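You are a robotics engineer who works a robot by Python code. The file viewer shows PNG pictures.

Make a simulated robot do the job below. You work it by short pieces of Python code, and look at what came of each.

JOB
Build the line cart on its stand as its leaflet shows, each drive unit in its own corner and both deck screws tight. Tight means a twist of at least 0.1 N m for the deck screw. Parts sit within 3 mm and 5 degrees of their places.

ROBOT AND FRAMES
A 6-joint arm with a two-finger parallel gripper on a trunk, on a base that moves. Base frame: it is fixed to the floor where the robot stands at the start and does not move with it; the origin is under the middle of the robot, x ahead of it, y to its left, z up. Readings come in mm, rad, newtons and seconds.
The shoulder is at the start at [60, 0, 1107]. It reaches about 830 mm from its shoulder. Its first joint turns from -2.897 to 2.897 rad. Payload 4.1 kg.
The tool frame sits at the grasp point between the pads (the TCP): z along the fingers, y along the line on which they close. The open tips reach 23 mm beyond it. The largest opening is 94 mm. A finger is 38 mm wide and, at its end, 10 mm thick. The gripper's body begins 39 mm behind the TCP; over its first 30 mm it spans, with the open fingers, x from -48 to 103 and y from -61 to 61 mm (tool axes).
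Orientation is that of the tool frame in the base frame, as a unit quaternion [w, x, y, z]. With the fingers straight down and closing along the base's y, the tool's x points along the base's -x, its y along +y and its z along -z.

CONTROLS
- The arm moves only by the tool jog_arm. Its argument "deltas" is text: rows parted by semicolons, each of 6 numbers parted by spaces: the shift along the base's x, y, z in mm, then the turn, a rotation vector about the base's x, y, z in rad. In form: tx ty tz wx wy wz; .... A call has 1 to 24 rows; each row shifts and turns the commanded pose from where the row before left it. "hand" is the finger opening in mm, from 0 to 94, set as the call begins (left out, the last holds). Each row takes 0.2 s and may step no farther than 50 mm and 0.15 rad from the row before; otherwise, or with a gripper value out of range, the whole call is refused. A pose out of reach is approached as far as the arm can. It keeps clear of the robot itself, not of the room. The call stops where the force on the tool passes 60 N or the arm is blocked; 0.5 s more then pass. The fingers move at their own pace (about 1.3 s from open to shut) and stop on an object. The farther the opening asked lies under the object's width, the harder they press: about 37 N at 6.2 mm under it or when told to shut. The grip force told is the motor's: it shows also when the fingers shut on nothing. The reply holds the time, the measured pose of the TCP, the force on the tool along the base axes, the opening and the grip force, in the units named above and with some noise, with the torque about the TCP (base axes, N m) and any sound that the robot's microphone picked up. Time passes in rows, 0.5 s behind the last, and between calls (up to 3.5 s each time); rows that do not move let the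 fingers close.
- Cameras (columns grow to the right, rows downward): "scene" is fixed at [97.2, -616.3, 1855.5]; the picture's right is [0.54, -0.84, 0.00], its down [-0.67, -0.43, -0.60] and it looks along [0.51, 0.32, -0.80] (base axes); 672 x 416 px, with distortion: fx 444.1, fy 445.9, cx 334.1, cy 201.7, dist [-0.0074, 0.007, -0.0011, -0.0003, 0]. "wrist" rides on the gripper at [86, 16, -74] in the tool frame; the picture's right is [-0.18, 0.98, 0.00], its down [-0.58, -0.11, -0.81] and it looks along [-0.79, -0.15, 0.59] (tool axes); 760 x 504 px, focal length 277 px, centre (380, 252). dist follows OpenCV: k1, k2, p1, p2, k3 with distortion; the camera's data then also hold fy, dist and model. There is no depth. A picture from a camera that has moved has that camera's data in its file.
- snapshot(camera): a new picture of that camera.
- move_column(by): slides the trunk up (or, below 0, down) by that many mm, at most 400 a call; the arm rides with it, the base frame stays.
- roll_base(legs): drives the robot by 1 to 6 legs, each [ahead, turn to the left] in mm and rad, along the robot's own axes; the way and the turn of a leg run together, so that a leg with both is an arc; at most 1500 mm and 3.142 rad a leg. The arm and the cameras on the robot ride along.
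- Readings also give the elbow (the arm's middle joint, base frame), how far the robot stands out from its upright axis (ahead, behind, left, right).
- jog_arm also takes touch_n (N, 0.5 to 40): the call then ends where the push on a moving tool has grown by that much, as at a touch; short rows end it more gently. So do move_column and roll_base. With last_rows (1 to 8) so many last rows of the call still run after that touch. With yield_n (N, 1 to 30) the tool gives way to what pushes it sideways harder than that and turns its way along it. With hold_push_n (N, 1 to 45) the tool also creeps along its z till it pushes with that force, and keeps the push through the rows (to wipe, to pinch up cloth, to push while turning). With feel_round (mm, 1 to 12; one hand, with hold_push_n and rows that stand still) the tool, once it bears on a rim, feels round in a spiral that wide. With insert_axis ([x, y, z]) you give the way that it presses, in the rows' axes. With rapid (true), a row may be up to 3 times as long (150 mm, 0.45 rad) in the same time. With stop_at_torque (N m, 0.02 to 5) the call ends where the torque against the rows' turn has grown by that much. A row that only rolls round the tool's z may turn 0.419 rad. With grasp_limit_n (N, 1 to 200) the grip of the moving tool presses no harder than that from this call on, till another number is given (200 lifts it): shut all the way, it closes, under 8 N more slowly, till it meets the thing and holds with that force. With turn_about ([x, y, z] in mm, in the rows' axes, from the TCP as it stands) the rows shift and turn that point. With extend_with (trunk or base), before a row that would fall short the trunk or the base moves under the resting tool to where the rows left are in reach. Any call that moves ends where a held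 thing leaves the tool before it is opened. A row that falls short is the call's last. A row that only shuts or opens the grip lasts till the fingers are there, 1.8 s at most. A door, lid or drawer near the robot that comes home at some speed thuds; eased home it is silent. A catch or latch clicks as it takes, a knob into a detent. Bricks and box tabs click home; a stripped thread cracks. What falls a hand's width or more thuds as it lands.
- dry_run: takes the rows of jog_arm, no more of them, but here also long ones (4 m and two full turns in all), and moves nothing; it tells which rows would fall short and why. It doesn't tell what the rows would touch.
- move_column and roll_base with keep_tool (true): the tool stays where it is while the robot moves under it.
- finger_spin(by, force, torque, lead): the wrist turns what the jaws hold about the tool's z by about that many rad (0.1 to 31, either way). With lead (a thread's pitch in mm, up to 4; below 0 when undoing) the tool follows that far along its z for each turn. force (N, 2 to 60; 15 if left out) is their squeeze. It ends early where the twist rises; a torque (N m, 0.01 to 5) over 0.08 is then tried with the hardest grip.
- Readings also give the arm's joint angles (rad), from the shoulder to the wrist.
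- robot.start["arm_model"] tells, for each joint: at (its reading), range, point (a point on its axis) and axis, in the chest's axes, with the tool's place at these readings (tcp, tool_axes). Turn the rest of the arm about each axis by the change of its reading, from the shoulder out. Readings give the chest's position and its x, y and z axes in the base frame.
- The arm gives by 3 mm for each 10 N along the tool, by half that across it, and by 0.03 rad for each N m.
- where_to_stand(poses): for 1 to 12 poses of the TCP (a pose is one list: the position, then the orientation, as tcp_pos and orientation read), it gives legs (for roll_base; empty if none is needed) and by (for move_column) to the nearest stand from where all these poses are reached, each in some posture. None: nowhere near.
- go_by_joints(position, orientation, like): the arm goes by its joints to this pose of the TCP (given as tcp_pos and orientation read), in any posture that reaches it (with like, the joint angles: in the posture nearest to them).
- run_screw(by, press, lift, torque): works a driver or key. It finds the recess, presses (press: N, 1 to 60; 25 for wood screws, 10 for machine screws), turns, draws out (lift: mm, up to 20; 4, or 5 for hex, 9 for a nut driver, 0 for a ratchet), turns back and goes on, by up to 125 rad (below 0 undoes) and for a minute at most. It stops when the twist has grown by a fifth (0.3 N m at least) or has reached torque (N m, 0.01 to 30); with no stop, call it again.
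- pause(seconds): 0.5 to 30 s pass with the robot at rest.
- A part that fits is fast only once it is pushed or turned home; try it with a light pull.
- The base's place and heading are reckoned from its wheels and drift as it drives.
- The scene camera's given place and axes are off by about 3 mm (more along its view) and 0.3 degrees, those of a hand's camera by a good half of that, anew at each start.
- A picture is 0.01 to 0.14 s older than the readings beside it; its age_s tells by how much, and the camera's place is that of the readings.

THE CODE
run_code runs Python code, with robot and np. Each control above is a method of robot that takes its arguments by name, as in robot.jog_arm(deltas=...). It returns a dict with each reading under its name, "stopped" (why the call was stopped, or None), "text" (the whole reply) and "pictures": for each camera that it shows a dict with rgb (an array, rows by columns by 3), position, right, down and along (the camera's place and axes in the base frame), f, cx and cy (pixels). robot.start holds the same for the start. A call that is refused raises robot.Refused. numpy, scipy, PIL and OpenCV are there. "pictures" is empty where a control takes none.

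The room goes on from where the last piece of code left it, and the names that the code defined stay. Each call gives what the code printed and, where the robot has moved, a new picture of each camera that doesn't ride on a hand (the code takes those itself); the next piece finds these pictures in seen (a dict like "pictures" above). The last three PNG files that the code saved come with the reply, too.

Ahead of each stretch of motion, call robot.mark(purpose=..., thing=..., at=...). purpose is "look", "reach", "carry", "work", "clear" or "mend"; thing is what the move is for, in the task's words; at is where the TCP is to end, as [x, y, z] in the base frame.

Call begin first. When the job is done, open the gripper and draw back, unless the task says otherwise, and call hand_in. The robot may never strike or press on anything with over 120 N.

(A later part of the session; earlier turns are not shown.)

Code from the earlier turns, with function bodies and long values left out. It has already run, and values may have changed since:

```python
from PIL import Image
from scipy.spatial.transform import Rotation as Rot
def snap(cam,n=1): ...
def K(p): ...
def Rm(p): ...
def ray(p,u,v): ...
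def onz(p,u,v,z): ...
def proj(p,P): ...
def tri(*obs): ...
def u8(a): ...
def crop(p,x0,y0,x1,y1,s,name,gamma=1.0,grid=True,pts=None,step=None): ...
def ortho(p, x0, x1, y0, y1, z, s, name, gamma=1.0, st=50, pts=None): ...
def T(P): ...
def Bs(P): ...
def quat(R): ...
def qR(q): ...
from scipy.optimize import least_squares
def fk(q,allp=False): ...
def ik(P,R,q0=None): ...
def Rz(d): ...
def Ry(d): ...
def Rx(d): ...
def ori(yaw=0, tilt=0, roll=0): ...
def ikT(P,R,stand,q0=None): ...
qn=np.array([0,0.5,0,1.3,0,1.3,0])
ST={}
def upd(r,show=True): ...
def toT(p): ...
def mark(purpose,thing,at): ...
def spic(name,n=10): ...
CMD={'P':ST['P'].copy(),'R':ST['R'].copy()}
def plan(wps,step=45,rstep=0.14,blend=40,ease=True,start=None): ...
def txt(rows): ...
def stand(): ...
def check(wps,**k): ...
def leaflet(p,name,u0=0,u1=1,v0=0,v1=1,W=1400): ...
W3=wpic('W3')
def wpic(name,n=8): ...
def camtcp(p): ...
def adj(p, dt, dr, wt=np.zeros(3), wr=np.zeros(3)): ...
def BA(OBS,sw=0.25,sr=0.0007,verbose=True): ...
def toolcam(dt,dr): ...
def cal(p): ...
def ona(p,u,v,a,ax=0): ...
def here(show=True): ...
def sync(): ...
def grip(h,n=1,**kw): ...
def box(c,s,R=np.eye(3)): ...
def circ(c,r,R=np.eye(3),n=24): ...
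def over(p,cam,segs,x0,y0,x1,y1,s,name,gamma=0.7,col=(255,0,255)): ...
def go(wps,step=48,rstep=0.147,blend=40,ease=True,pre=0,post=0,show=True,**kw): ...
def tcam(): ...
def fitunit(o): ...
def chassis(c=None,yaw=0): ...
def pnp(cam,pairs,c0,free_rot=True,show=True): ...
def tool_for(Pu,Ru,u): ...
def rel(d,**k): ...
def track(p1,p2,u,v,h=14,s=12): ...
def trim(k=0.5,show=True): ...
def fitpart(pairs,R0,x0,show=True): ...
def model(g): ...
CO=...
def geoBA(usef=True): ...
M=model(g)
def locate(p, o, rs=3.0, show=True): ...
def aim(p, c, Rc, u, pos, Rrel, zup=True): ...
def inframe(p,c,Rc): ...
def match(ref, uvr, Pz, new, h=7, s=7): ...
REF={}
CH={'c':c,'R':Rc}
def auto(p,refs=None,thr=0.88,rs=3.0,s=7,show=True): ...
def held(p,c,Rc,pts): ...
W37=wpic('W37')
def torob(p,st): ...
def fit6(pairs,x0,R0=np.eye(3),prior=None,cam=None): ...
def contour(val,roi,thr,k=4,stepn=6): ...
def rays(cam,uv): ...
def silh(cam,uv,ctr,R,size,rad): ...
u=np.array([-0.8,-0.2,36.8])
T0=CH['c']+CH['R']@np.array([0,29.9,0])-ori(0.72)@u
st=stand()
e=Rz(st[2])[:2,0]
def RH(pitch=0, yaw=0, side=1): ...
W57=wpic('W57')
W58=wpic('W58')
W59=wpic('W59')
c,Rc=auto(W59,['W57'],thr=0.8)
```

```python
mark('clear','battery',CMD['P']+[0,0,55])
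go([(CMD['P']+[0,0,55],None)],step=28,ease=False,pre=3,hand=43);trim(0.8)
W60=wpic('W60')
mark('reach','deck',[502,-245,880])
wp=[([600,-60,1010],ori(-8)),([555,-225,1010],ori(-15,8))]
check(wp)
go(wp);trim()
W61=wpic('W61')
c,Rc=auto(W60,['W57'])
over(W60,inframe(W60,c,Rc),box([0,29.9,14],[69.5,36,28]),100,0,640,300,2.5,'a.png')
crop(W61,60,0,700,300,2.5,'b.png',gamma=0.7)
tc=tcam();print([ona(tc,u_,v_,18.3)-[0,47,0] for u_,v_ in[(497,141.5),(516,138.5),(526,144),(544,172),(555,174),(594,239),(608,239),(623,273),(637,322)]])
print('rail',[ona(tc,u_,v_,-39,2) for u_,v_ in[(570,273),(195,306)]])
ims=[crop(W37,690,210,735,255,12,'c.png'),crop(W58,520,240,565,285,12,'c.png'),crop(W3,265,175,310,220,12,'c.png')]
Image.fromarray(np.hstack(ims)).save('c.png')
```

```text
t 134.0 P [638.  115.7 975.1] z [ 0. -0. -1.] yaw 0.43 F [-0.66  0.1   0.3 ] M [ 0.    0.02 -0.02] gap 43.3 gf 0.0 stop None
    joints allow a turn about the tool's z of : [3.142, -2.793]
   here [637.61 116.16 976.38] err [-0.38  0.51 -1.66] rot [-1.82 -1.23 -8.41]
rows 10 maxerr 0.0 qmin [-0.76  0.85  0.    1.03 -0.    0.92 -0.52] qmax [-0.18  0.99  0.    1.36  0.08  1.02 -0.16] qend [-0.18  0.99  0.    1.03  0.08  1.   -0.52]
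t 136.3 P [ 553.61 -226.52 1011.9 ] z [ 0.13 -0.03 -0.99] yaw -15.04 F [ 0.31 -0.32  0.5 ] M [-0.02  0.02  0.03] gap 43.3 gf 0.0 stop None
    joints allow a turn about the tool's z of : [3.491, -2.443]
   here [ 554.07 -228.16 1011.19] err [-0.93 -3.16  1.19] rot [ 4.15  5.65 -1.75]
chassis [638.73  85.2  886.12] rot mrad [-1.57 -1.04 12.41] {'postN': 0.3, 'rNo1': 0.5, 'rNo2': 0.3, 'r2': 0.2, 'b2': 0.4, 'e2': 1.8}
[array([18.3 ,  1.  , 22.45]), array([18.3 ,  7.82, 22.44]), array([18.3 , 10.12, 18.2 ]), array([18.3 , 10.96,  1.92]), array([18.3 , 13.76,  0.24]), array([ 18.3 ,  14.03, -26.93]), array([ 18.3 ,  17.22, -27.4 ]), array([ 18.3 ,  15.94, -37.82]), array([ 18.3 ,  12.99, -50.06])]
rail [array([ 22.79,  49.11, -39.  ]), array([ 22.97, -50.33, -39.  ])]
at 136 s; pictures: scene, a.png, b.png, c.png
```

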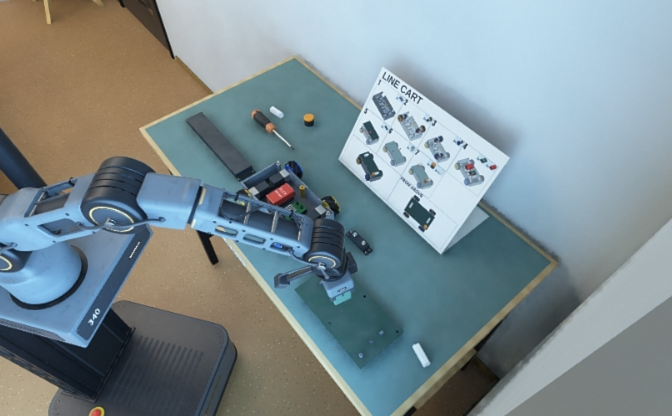

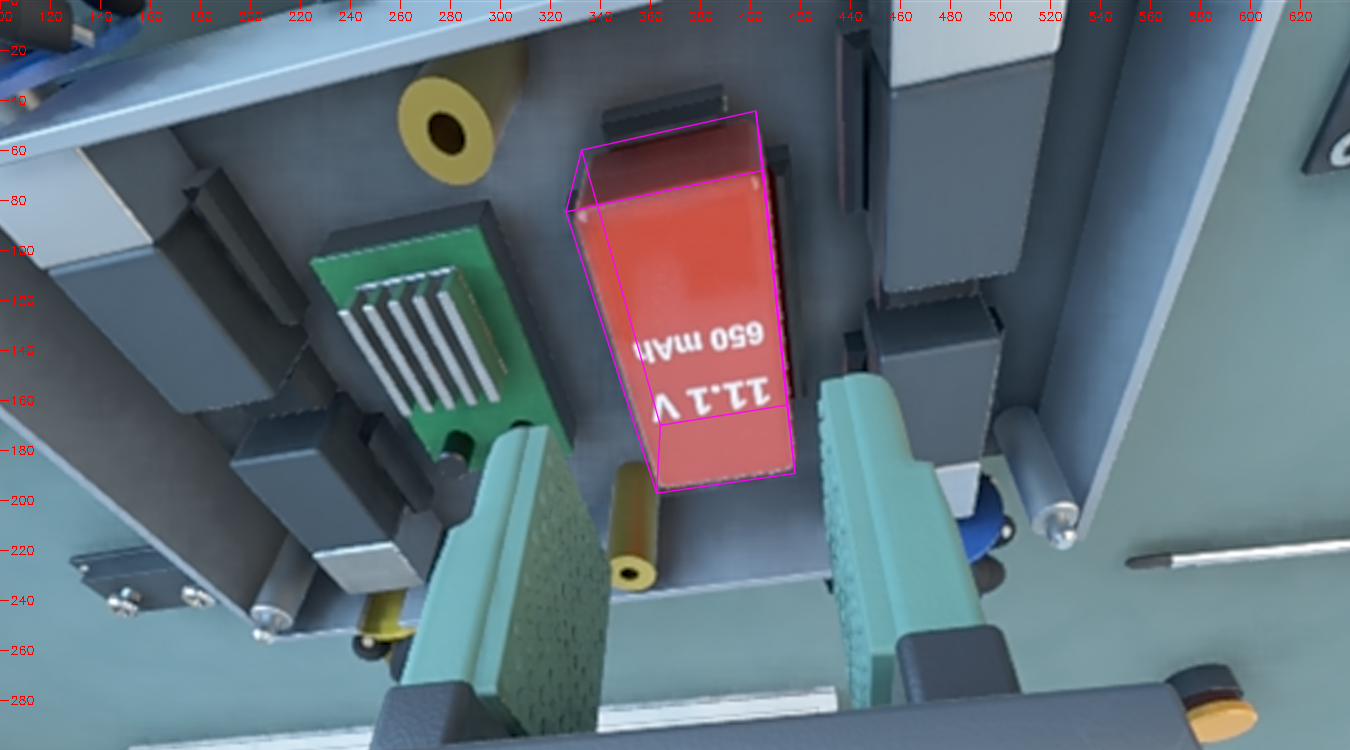

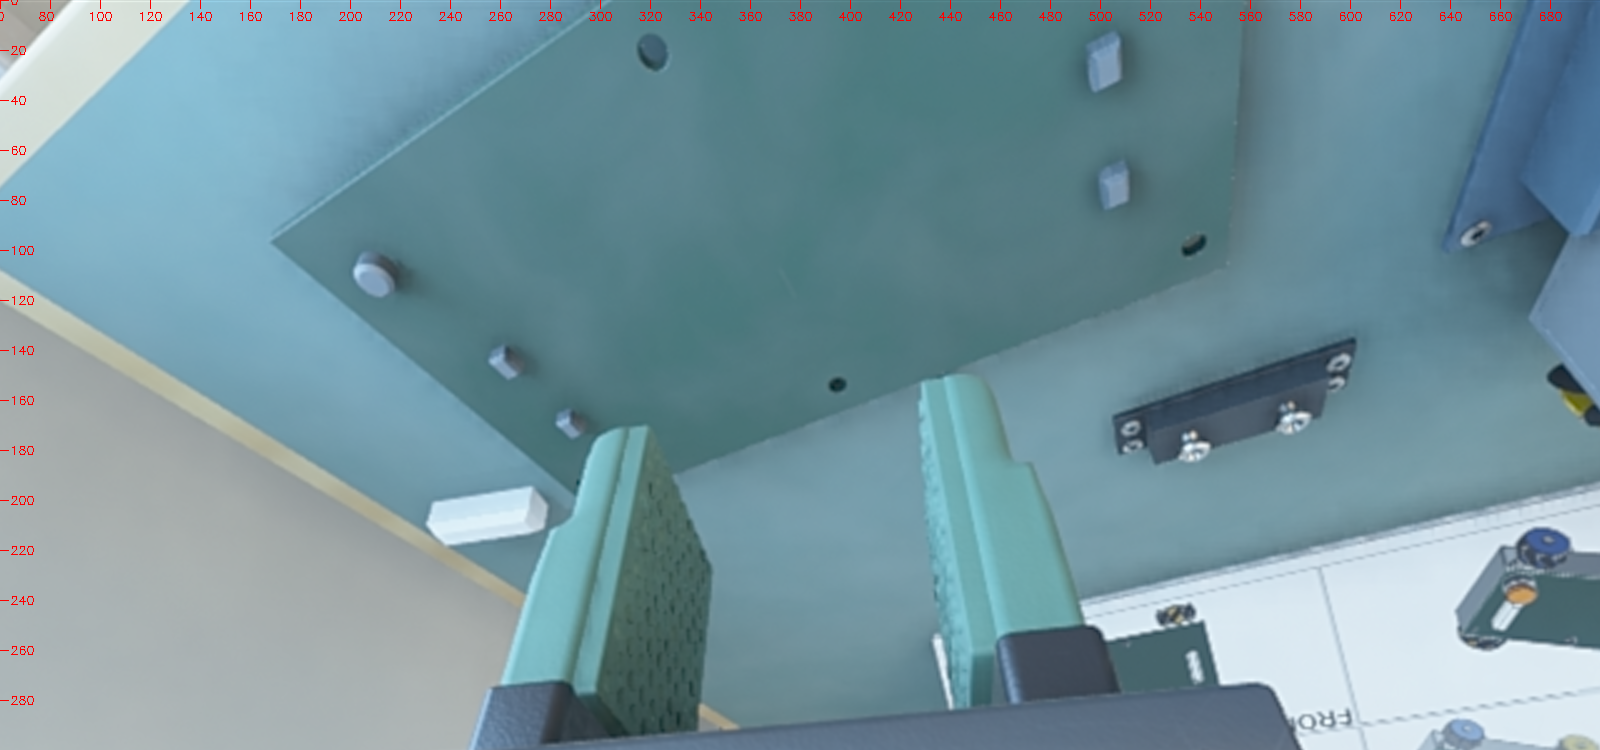

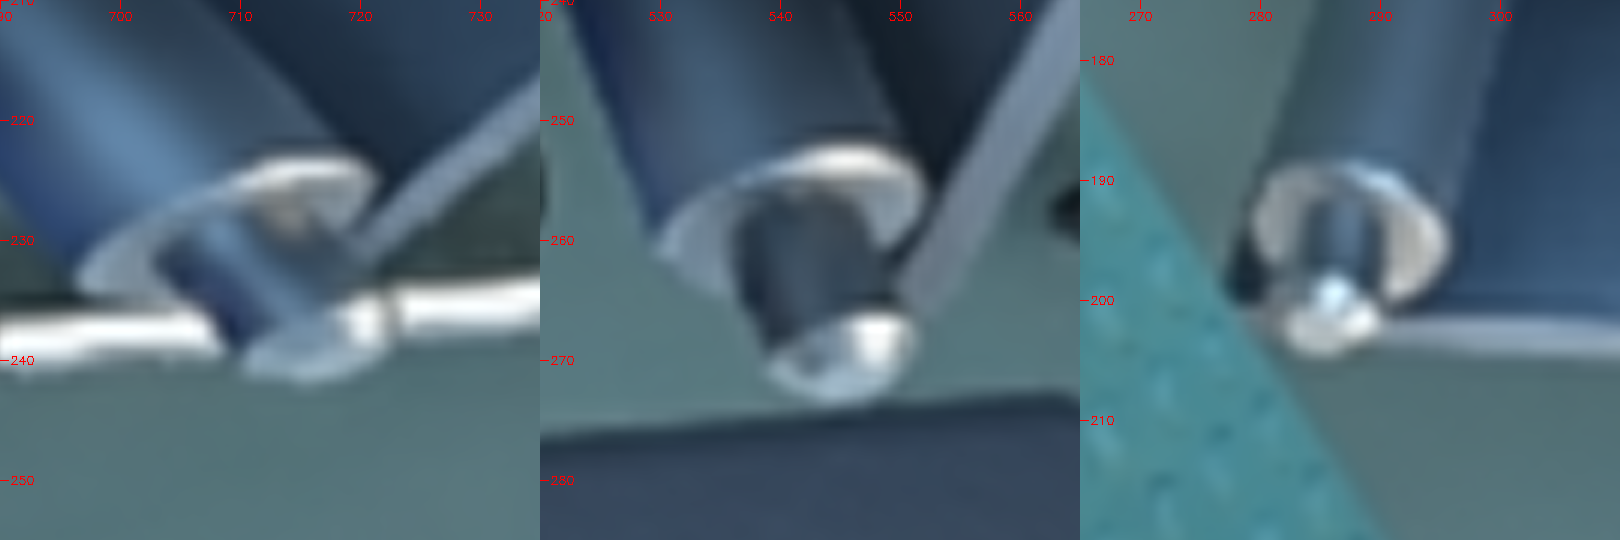

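```python
ims=[crop(W61,u_-15,v_-15,u_+15,v_+15,12,'c.png',gamma=0.6) for u_,v_ in[(321,21),(395,154),(537,98),(172,95)]]
ims2=[crop(W61,u_-15,v_-15,u_+15,v_+15,12,'c.png',gamma=0.6) for u_,v_ in[(210,109),(262,144),(502,25),(505,74)]]
Image.fromarray(np.vstack([np.hstack(ims),np.hstack(ims2)])).save('c.png')
w=cal(W61)
for z in(879,881,883):
    h=np.array([onz(w,u_,v_,z) for u_,v_ in[(321,20.7),(395,153.7),(537.5,97.8),(168,96.8),(551.5,106)]]);print(z,h[:,:2].round(1).tolist(),np.linalg.norm(h[0]-h[1]).round(2),np.linalg.norm(h[2]-h[1]).round(2))
c58=inframe(W58,*auto(W58,['W57'],thr=0.85))
print('pin',[ona(c58,u_,v_,52.7) for u_,v_ in[(541,258.5),(535.8,261),(547.7,258),(538.8,271),(551,268),(545.5,273.7),(529.5,261),(552,256)]])
ortho(w,490,660,-400,-100,881,5,'a.png',gamma=0.7,st=10)
```

```text
879 [[522.8, -247.5], [631.1, -246.9], [630.6, -133.4], [511.9, -370.3], [642.6, -123.6]] 108.37 113.56
881 [[522.2, -246.9], [629.5, -246.3], [628.9, -133.9], [511.4, -368.5], [640.8, -124.3]] 107.25 112.39
883 [[521.6, -246.3], [627.8, -245.7], [627.2, -134.5], [510.9, -366.6], [639.0, -124.9]] 106.13 111.22
chassis [638.13  85.24 886.37] rot mrad [ 0.16 -0.95 12.27] {'postN': 0.1, 'rNo1': 0.5, 'rNo2': 8.6, 'j1': 1.7, 'j2': 0.8, 'rLn': 0.4, 'rLn2': 0.8, 'b2': 0.5}
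pin [array([ 52.7 , 110.87,  38.17]), array([ 52.7 , 107.78,  39.46]), array([ 52.7 , 114.29,  38.25]), array([ 52.7 , 107.3 ,  45.88]), array([ 52.7 , 113.79,  44.72]), array([ 52.7 , 110.  ,  47.87]), array([ 52.7 , 104.64,  39.08]), array([ 52.7 , 116.83,  37.23])]
at 136 s; pictures: c.png, a.png
```

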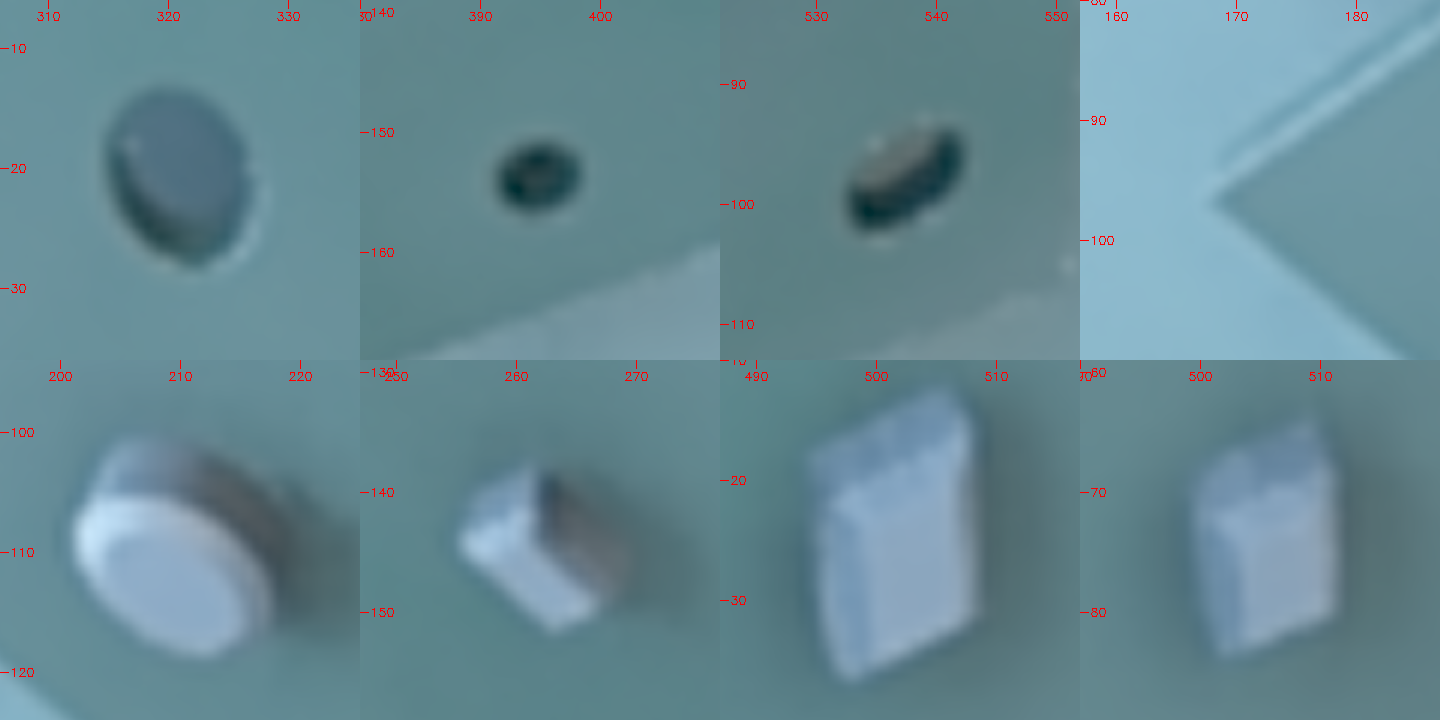

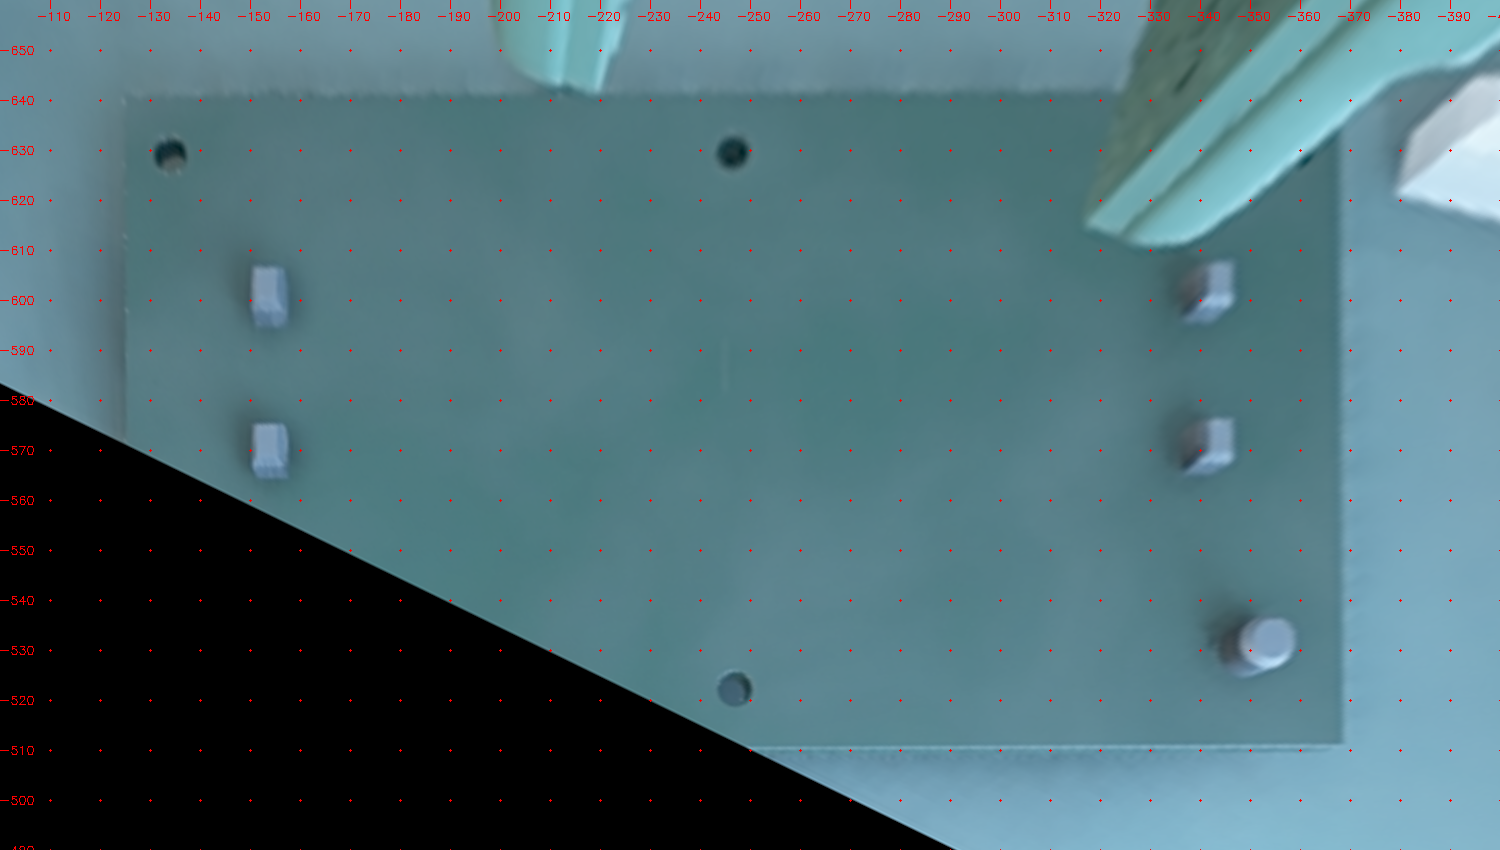

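```python
print('edge',[onz(w,u_,v_,861.3) for u_,v_ in[(62,42),(100,3)]],[onz(w,u_,v_,861.3) for u_,v_ in[(61,73),(134,2)]])
crop(W61,0,0,200,130,7,'a.png')
q0=np.array(ST['r']['joint angles']);st=stand()
PRE=np.array([455,-246,925.]);RP=RH(14,0.3)
q1,er=ikT(PRE,RP,st,[0,0.8,0,1.8,0,-1.0,0]);print(q0,q1,er)
q2,er=ikT(PRE,RP,st,[0.2,1.2,0,1.5,1.9,1.2,-1.1]);print(q2,er)
def tipz(q):
    P,R,pts=fk(q,True);Rr=Rz(st[2]);o=np.array([st[0],st[1],st[3]])
    return Rr@P+o,(Rr@R)[:,2],Rr@(P+R@np.array([103,16,-70]))+o
for t in np.linspace(0,1,9): print(*tipz(q0+t*(q1-q0)))
for P,R in[([503,-246,884],RH(12)),([560,-80,990],RH(8)),([568,85,945],RH(8)),([530,85,945],RH(5)),([530,85,1000],RH(30)),([600,0,1000],RH(60)),([725,-100,930],RH(90))]:
    q2,er=ikT(P,R,st,q2);print(P,q2,round(er,1))
```

```text
edge [array([ 463.62, -409.97,  861.3 ]), array([ 463.81, -364.1 ,  861.3 ])] [array([ 472.32, -435.72,  861.3 ]), array([ 472.18, -345.9 ,  861.3 ])]
[-0.18  1.    0.    1.01  0.08  1.02 -0.52] [ 0.22  1.14  0.    1.56 -1.3  -1.17  2.01] 2.747524938168974e-13
[ 0.22  1.14  0.    1.56  1.84  1.17 -1.13] 1.6540790777107473e-13
[ 553.5  -226.97 1010.26] [ 0.13 -0.03 -0.99] [ 450.15 -182.55 1066.05]
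[ 532.51 -283.25  985.34] [ 0.16 -0.26 -0.95] [ 443.22 -202.79 1021.65]
[ 514.99 -327.47  969.14] [ 0.23 -0.44 -0.87] [ 441.12 -226.44  979.22]
[ 503.08 -356.18  957.93] [ 0.33 -0.55 -0.76] [ 443.5  -246.5   944.27]
[ 496.33 -367.18  948.46] [ 0.47 -0.59 -0.66] [ 448.66 -254.53  920.14]
[ 492.08 -359.75  939.12] [ 0.63 -0.54 -0.56] [ 452.04 -244.73  908.57]
[ 486.39 -334.81  930.39] [ 0.79 -0.41 -0.46] [ 446.91 -217.23  910.85]
[ 475.12 -295.27  924.61] [ 0.9  -0.22 -0.37] [ 427.11 -179.29  927.66]
[ 455. -246.  925.] [ 0.97  0.01 -0.24] [ 390.41 -143.34  957.46]
[503, -246, 884] [ 0.14  1.31  0.    1.36  1.94  1.16 -1.12] 0.0
[560, -80, 990] [-0.19  0.89  0.    1.95  2.35  1.22 -1.36] 0.0
[568, 85, 945] [-0.6   0.96  0.    2.16  2.81  1.41 -1.56] 0.0
[530, 85, 945] [-0.56  0.99  0.    2.25  2.77  1.58 -1.61] 0.0
[530, 85, 1000] [-0.58  0.54  0.    2.37  2.73  0.83 -1.46] 0.0
[600, 0, 1000] [-0.51  0.64  0.    1.79  0.76  0.3   0.47] 0.0
[725, -100, 930] [-0.5   1.53  0.    0.22  0.    1.32  1.14] 40.0
at 136 s; pictures: a.png
```

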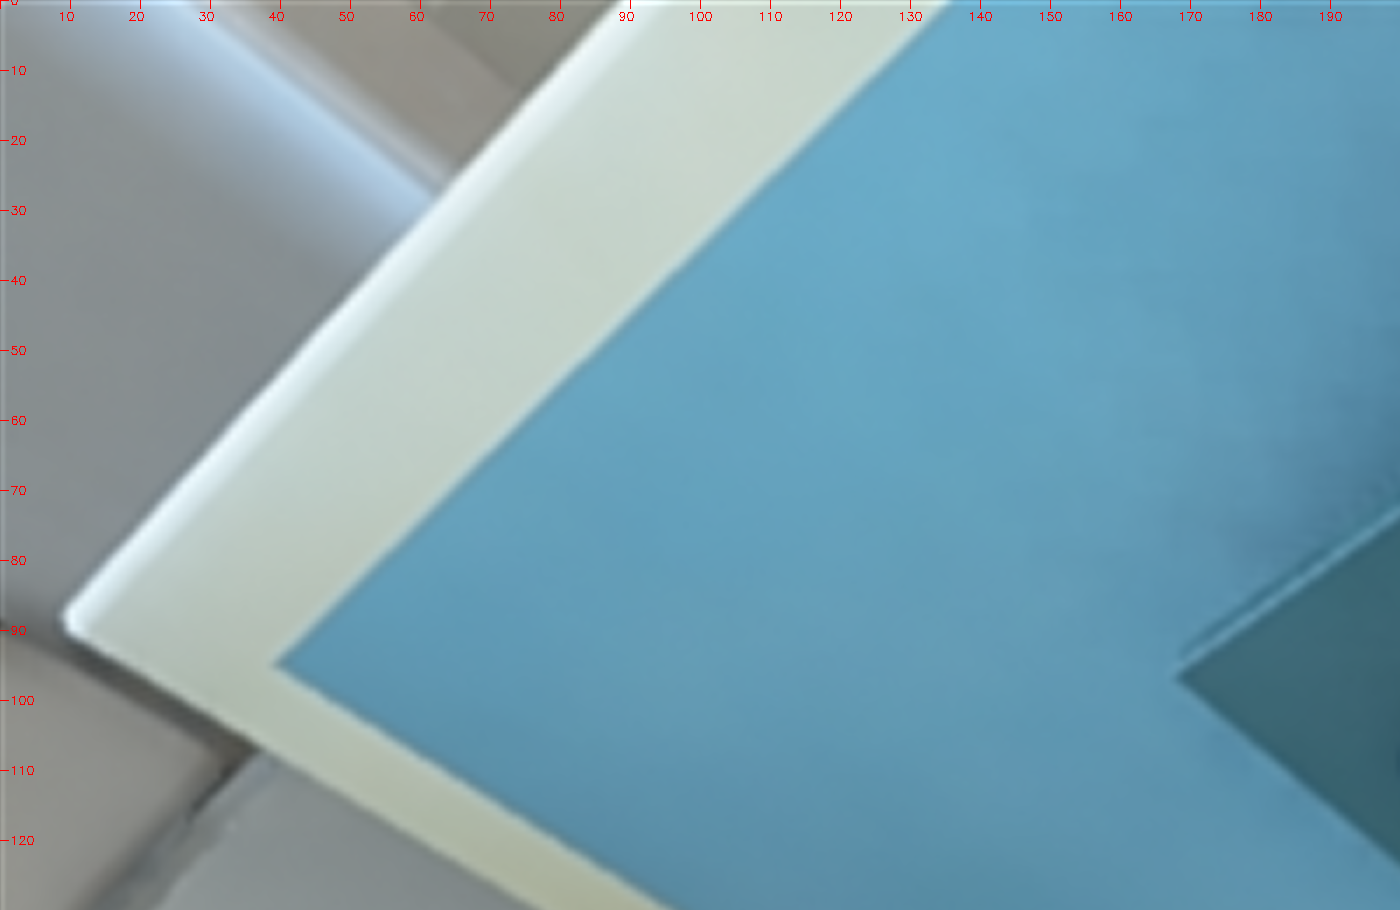

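```python
print('edge',[onz(w,u_,v_,860) for u_,v_ in[(88,0),(9,88)]])
wp=[([490,-240,985],RH(50,-3)@Rz(-25)),(PRE,RP)]
check(wp)
rows,out=plan(wp);q=q0.copy()
for P,R in out: q,er=ikT(P,R,st,q);print(P.round(),q,(P+R@np.array([103,16,-70])).round())
def dry(seq):
    rows=[];p,R=CMD['P'],CMD['R']
    for P_,R_ in seq:
        P_=np.array(P_,float);R_=R if R_ is None else R_
        rows.append(np.r_[Bs(P_-p),Bs(Rot.from_matrix(R_@R.T).as_rotvec())]);p,R=P_,R_
    print(robot.dry_run(deltas=txt(rows))['text'])
dry(wp+[([470,-246,890],RH(12)),([502,-246,884],RH(12)),([502,-246,970],RH(8)),([560,-80,990],RH(8)),([570,85,985],RH(8,0.7)),([573,85,950],RH(8,0.7)),([568,85,940],RH(6,0.7)),([530,85,942],RH(6,0.7))])
```

```text
edge [array([ 460.03, -369.7 ,  860.  ]), array([ 460.7 , -484.77,  860.  ])]
rows 15 maxerr 0.0 qmin [-0.17  0.84  0.    1.06  0.12  0.61 -1.13] qmax [ 0.22  1.14  0.    1.6   1.84  1.17 -0.48] qend [ 0.22  1.14  0.    1.56  1.84  1.17 -1.13]
[ 550. -227. 1009.] [-0.17  0.98  0.    1.06  0.12  0.98 -0.51] [ 447. -179. 1062.]
[ 542. -229. 1006.] [-0.14  0.95  0.    1.13  0.21  0.91 -0.48] [ 441. -172. 1054.]
[ 535. -231. 1003.] [-0.11  0.92  0.    1.2   0.32  0.85 -0.48] [ 437. -165. 1047.]
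[ 527. -232. 1000.] [-0.08  0.9   0.    1.27  0.43  0.79 -0.48] [ 433. -159. 1040.]
[ 519. -234.  996.] [-0.05  0.88  0.    1.34  0.56  0.73 -0.5 ] [ 431. -153. 1035.]
[ 511. -236.  993.] [-0.02  0.86  0.    1.4   0.7   0.68 -0.54] [ 429. -147. 1029.]
[ 504. -237.  989.] [ 0.01  0.85  0.    1.47  0.86  0.64 -0.59] [ 429. -142. 1024.]
[ 497. -238.  984.] [ 0.03  0.84  0.    1.52  1.03  0.61 -0.67] [ 430. -138. 1019.]
[ 490. -240.  978.] [ 0.06  0.85  0.    1.57  1.23  0.63 -0.79] [ 427. -136. 1013.]
[ 482. -241.  969.] [ 0.1   0.88  0.    1.59  1.42  0.71 -0.93] [ 419. -138. 1003.]
[ 475. -243.  959.] [ 0.14  0.93  0.    1.6   1.56  0.82 -1.02] [ 412. -140.  993.]
[ 469. -244.  948.] [ 0.17  0.99  0.    1.6   1.67  0.93 -1.08] [ 405. -141.  982.]
[ 462. -245.  937.] [ 0.2   1.05  0.    1.58  1.76  1.04 -1.11] [ 398. -142.  971.]
[ 458. -246.  929.] [ 0.22  1.11  0.    1.57  1.81  1.13 -1.13] [ 393. -143.  962.]
[ 455. -246.  925.] [ 0.22  1.14  0.    1.56  1.84  1.17 -1.13] [ 390. -143.  957.]
every row is in reach
at 136 s; pictures: scene
```

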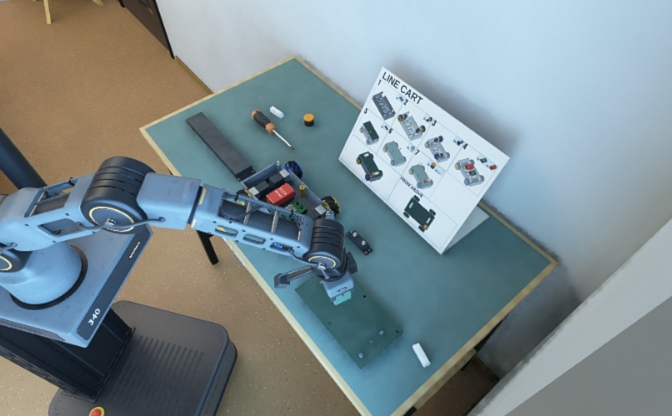

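```python
wp=[([490,-240,985],RH(50,-3)@Rz(-25)),([455,-245,925],RH(18,0.3)),([464,-245.3,895],RH(12,0.3))]
go(wp,hand=14,blend=25,post=1);trim()
W62=wpic('W62')
def deck(c,R):
    S=box(c+R@np.array([0,0,-1.6]),[129.4,240,3.2],R)
    for x,y in[(-52.9,0),(52.9,0),(52.9,111),(52.9,-111)]: S+=circ(c+R@np.array([x,y,0]),3.3,R)
    for x in(-6.3,24.3):
        for y in(-92,92): S+=box(c+R@np.array([x,y,2.5]),[8,5,5],R)
    S+=circ(c+R@np.array([-45,-100.5,0]),5,R)+circ(c+R@np.array([-45,-100.5,6]),5,R)
    return S
DC=np.array([574.6,-246,883.3])
over(W62,cal(W62),deck(DC,Rz(0.3))+[(np.array([460,-200,860.]),np.array([460.5,-485,860.]))],160,0,600,340,3.4,'a.png')
```

```text
t 139.6 P [ 464.72 -243.98  898.1 ] z [ 0.98  0.01 -0.21] yaw -89.92 F [ 0.22 -0.03 -0.4 ] M [ 0.05 -0.02  0.04] gap 14.1 gf 0.0 stop None
    joints allow a turn about the tool's z of : [4.014, -1.745]
   here [ 466.48 -244.96  897.18] err [2.48 0.34 2.18] rot [3.29 0.91 5.16]
at 140 s; pictures: scene, a.png
```

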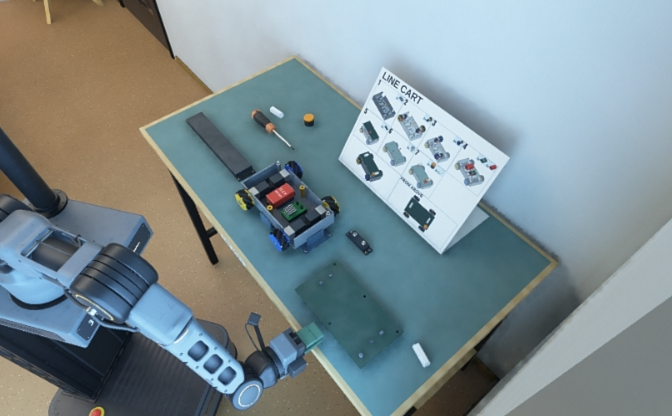

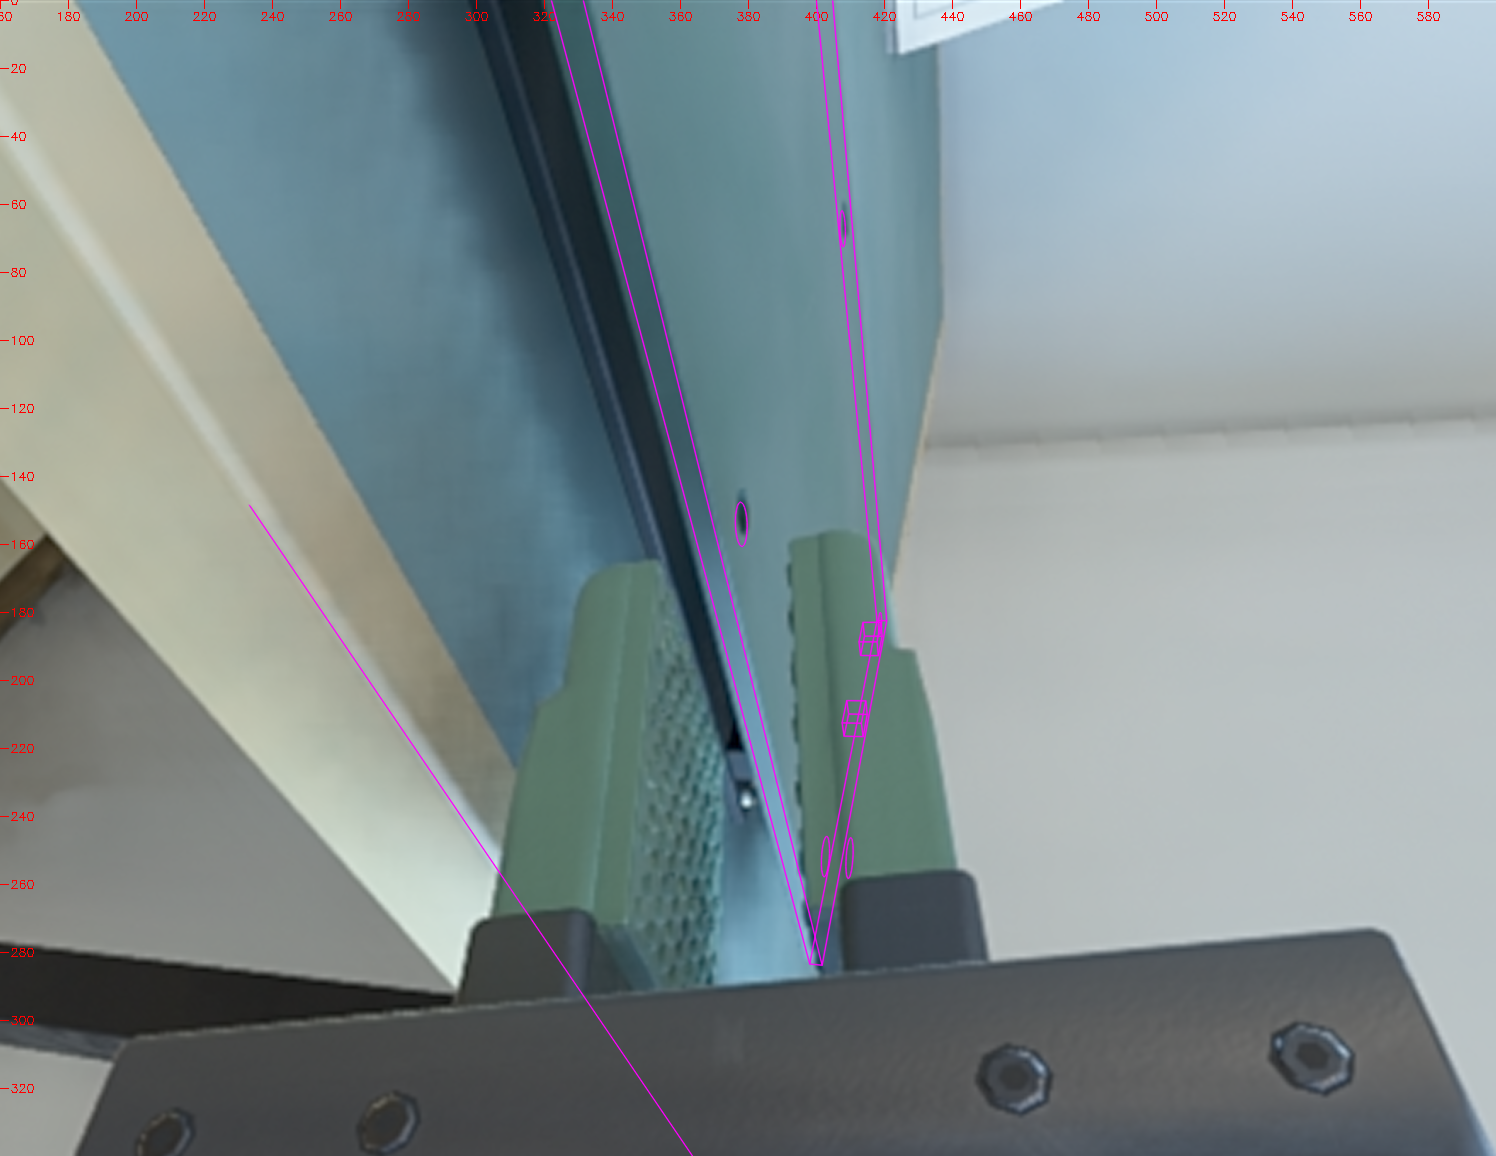

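```python
w=cal(W62)
print('rest',[onz(w,u_,v_,861) for u_,v_ in[(299,0),(349,163)]],ona(w,306,0,538))
def prof(p,v,u0,u1): print(v,[(u_,int(p['rgb'][v,u_].mean())) for u_ in range(u0,u1)])
prof(W62,5,318,340);prof(W62,100,345,364)
o=[crop(W62,u_-15,v_-15,u_+15,v_+15,14,'c.png',gamma=0.8) for u_,v_ in[(378,151),(408,65),(397,275)]]
Image.fromarray(np.hstack(o)).save('c.png')
print('table edge',ona(w,160,33,460.2),ona(w,240,152,460.2),'mat',ona(w,183,0,472.2),ona(w,280,169,472.2))
```

```text
rest [array([ 532.  , -182.05,  861.  ]), array([ 529.91, -257.4 ,  861.  ])] [ 538.   -183.45  861.11]
5 [(318, 15), (319, 15), (320, 17), (321, 34), (322, 52), (323, 53), (324, 52), (325, 51), (326, 51), (327, 51), (328, 51), (329, 51), (330, 51), (331, 52), (332, 54), (333, 55), (334, 64), (335, 79), (336, 91), (337, 91), (338, 91), (339, 91)]
100 [(345, 16), (346, 19), (347, 35), (348, 48), (349, 49), (350, 49), (351, 49), (352, 50), (353, 51), (354, 52), (355, 52), (356, 52), (357, 62), (358, 78), (359, 84), (360, 84), (361, 84), (362, 84), (363, 84)]
table edge [ 460.2  -171.13  861.15] [ 460.2  -201.44  861.38] mat [ 472.2  -168.28  861.17] [ 472.2  -217.1   861.53]
at 140 s; pictures: c.png
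```

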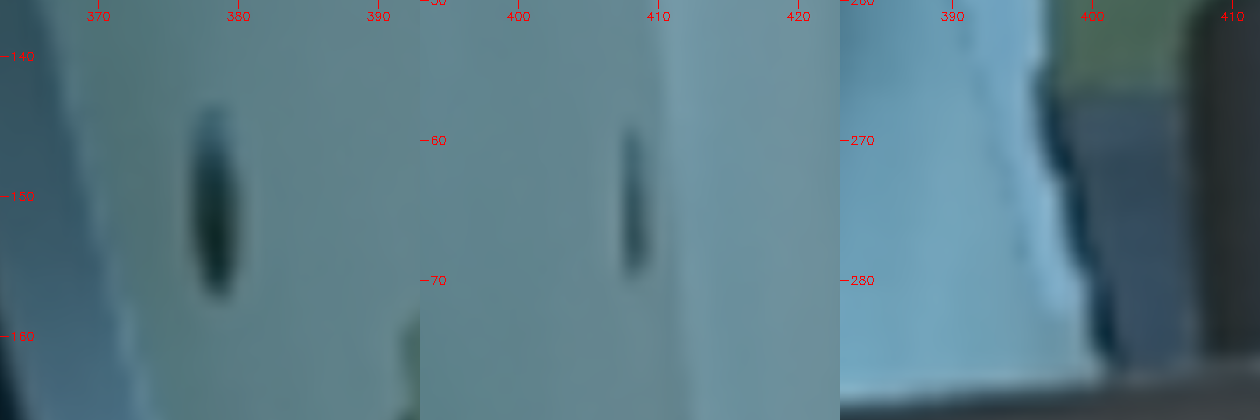

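```python
def linedist(cam,uv,A,B):
    a_,b_=proj(cam,A),proj(cam,B);d=(b_-a_)/np.linalg.norm(b_-a_);return (np.array(uv)-a_)@np.array([-d[1],d[0]])
def fitdeck(cam,pts,top,bot,far,c0,R0,wr=(3,3,1),wt=0.3,th=4.0,wth=0.2):
    def f(x):
        R=Rot.from_rotvec(np.radians(x[3:6])).as_matrix();F=lambda P:R0@R@np.array(P,float)+c0+x[:3]
        r=[proj(cam,F(P))-uv for P,uv in pts]
        r+=[[linedist(cam,uv,F([-64.7,-120,0]),F([-64.7,40,0]))] for uv in top]+[[linedist(cam,uv,F([-64.7,-120,-x[6]]),F([-64.7,40,-x[6]]))] for uv in bot]+[[linedist(cam,uv,F([64.7,-120,0]),F([64.7,40,0]))] for uv in far]
        return np.concatenate(r+[x[3:6]*wr,x[:3]*wt,[(x[6]-th)*wth]])
    s=least_squares(f,[0,0,0,0,0,0,th]);print('c',c0+s.x[:3],'rot',s.x[3:6],'th',s.x[6].round(2),np.round(s.fun[:-7],1))
    return c0+s.x[:3],R0@Rot.from_rotvec(np.radians(s.x[3:6])).as_matrix()
dc,dR=fitdeck(w,[([-52.9,0,0],(378.4,150.4)),([52.9,0,0],(408.3,64.4)),([-64.7,-120,-4],(397.3,282.3))],[(334.8,5),(357.3,100)],[(321,5),(347,100)],[(410.4,55),(412.3,78)],DC,Rz(0.3))
P,R=camtcp(W62);print(P,dc-P)
```

```text
c [ 574.91 -244.2   883.81] rot [-0.   -0.03 -0.17] th 4.7 [-0.2  0.1 -0.   0.   0.  -0.1  0.2 -0.4 -0.1  0.1  0.1  0. ]
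[ 466.48 -244.96  897.18] [108.43   0.76 -13.37]
at 140 s; pictures: none, as the robot has not moved
```

```python
off=CMD['P']-P
RG=RH(12,0.1)
r=go([(np.array([480,-244.4,885.5])+off,RG),(np.array([502.2,-244.4,885.3])+off,RG)],step=5,blend=4,ease=False,touch_n=4);trim()
W63=wpic('W63')
over(W63,cal(W63),deck(dc,dR)+[(np.array([460,-200,861.]),np.array([460.5,-485,861.]))],160,0,600,340,3.4,'a.png')
```

```text
t 141.6 P [ 501.15 -244.66  883.3 ] z [ 0.98 -0.   -0.21] yaw -90.66 F [ 0.41  0.03 -0.1 ] M [ 0.    0.02 -0.02] gap 14.1 gf 0.0 stop None
    joints allow a turn about the tool's z of : [4.014, -1.745]
   here [ 501.48 -244.32  884.35] err [ 0.87  0.05 -0.04] rot [ 2.22  4.12 -1.49]
at 142 s; pictures: scene, a.png
```

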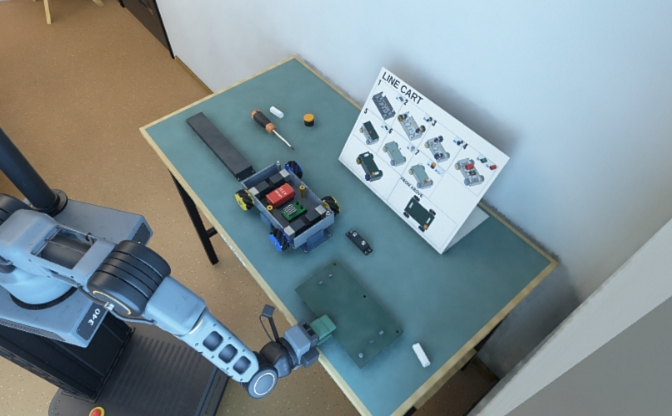

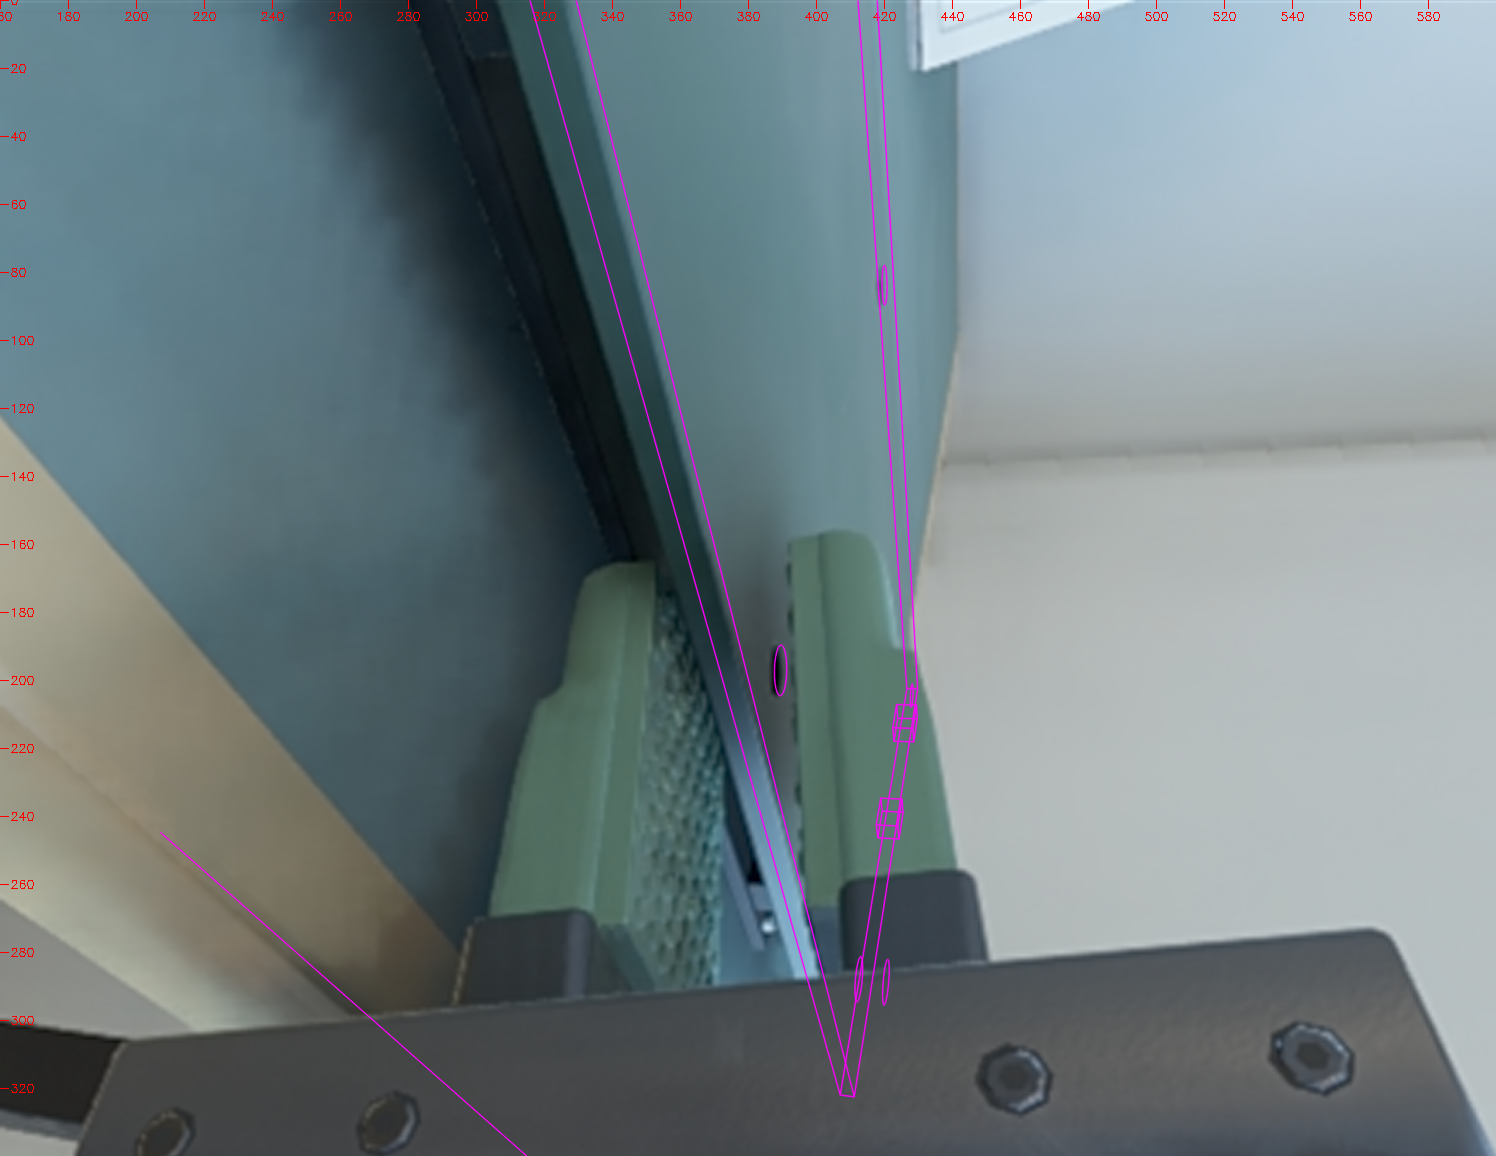

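```python
grip(0)
mark('carry','deck',[568,85,945])
P0=CMD['P'].copy()
r=go([(P0+[0,0,25],None),(P0+[0,0,90],RH(8,0.4))],step=14,blend=5,post=1);trim()
W64=wpic('W64');S6=spic('S6')
crop(W64,280,0,500,320,4,'a.png',gamma=0.8)
crop(S6,260,210,430,400,6,'b.png',gamma=0.8)
```

```text
t 142.4 P [ 500.21 -243.08  885.  ] z [ 0.98  0.   -0.19] yaw -89.45 F [0.67 0.85 3.1 ] M [ 0.04 -0.38 -0.04] gap 6.8 gf 37.8 stop None
    mean force : [0.05, 0.05, 1.11]
    joints allow a turn about the tool's z of : [4.014, -1.745]
t 144.6 P [ 499.19 -244.78  973.7 ] z [ 0.99  0.01 -0.14] yaw -91.25 F [ 0.73  0.34 -2.5 ] M [-0.02  0.14  0.  ] gap 4.8 gf 36.6 stop None
    joints allow a turn about the tool's z of : [4.014, -1.92]
   here [ 500.86 -243.78  973.9 ] err [-0.12  0.64 -0.26] rot [ 1.54 -4.21  1.6 ]
at 145 s; pictures: scene, a.png, b.png
```

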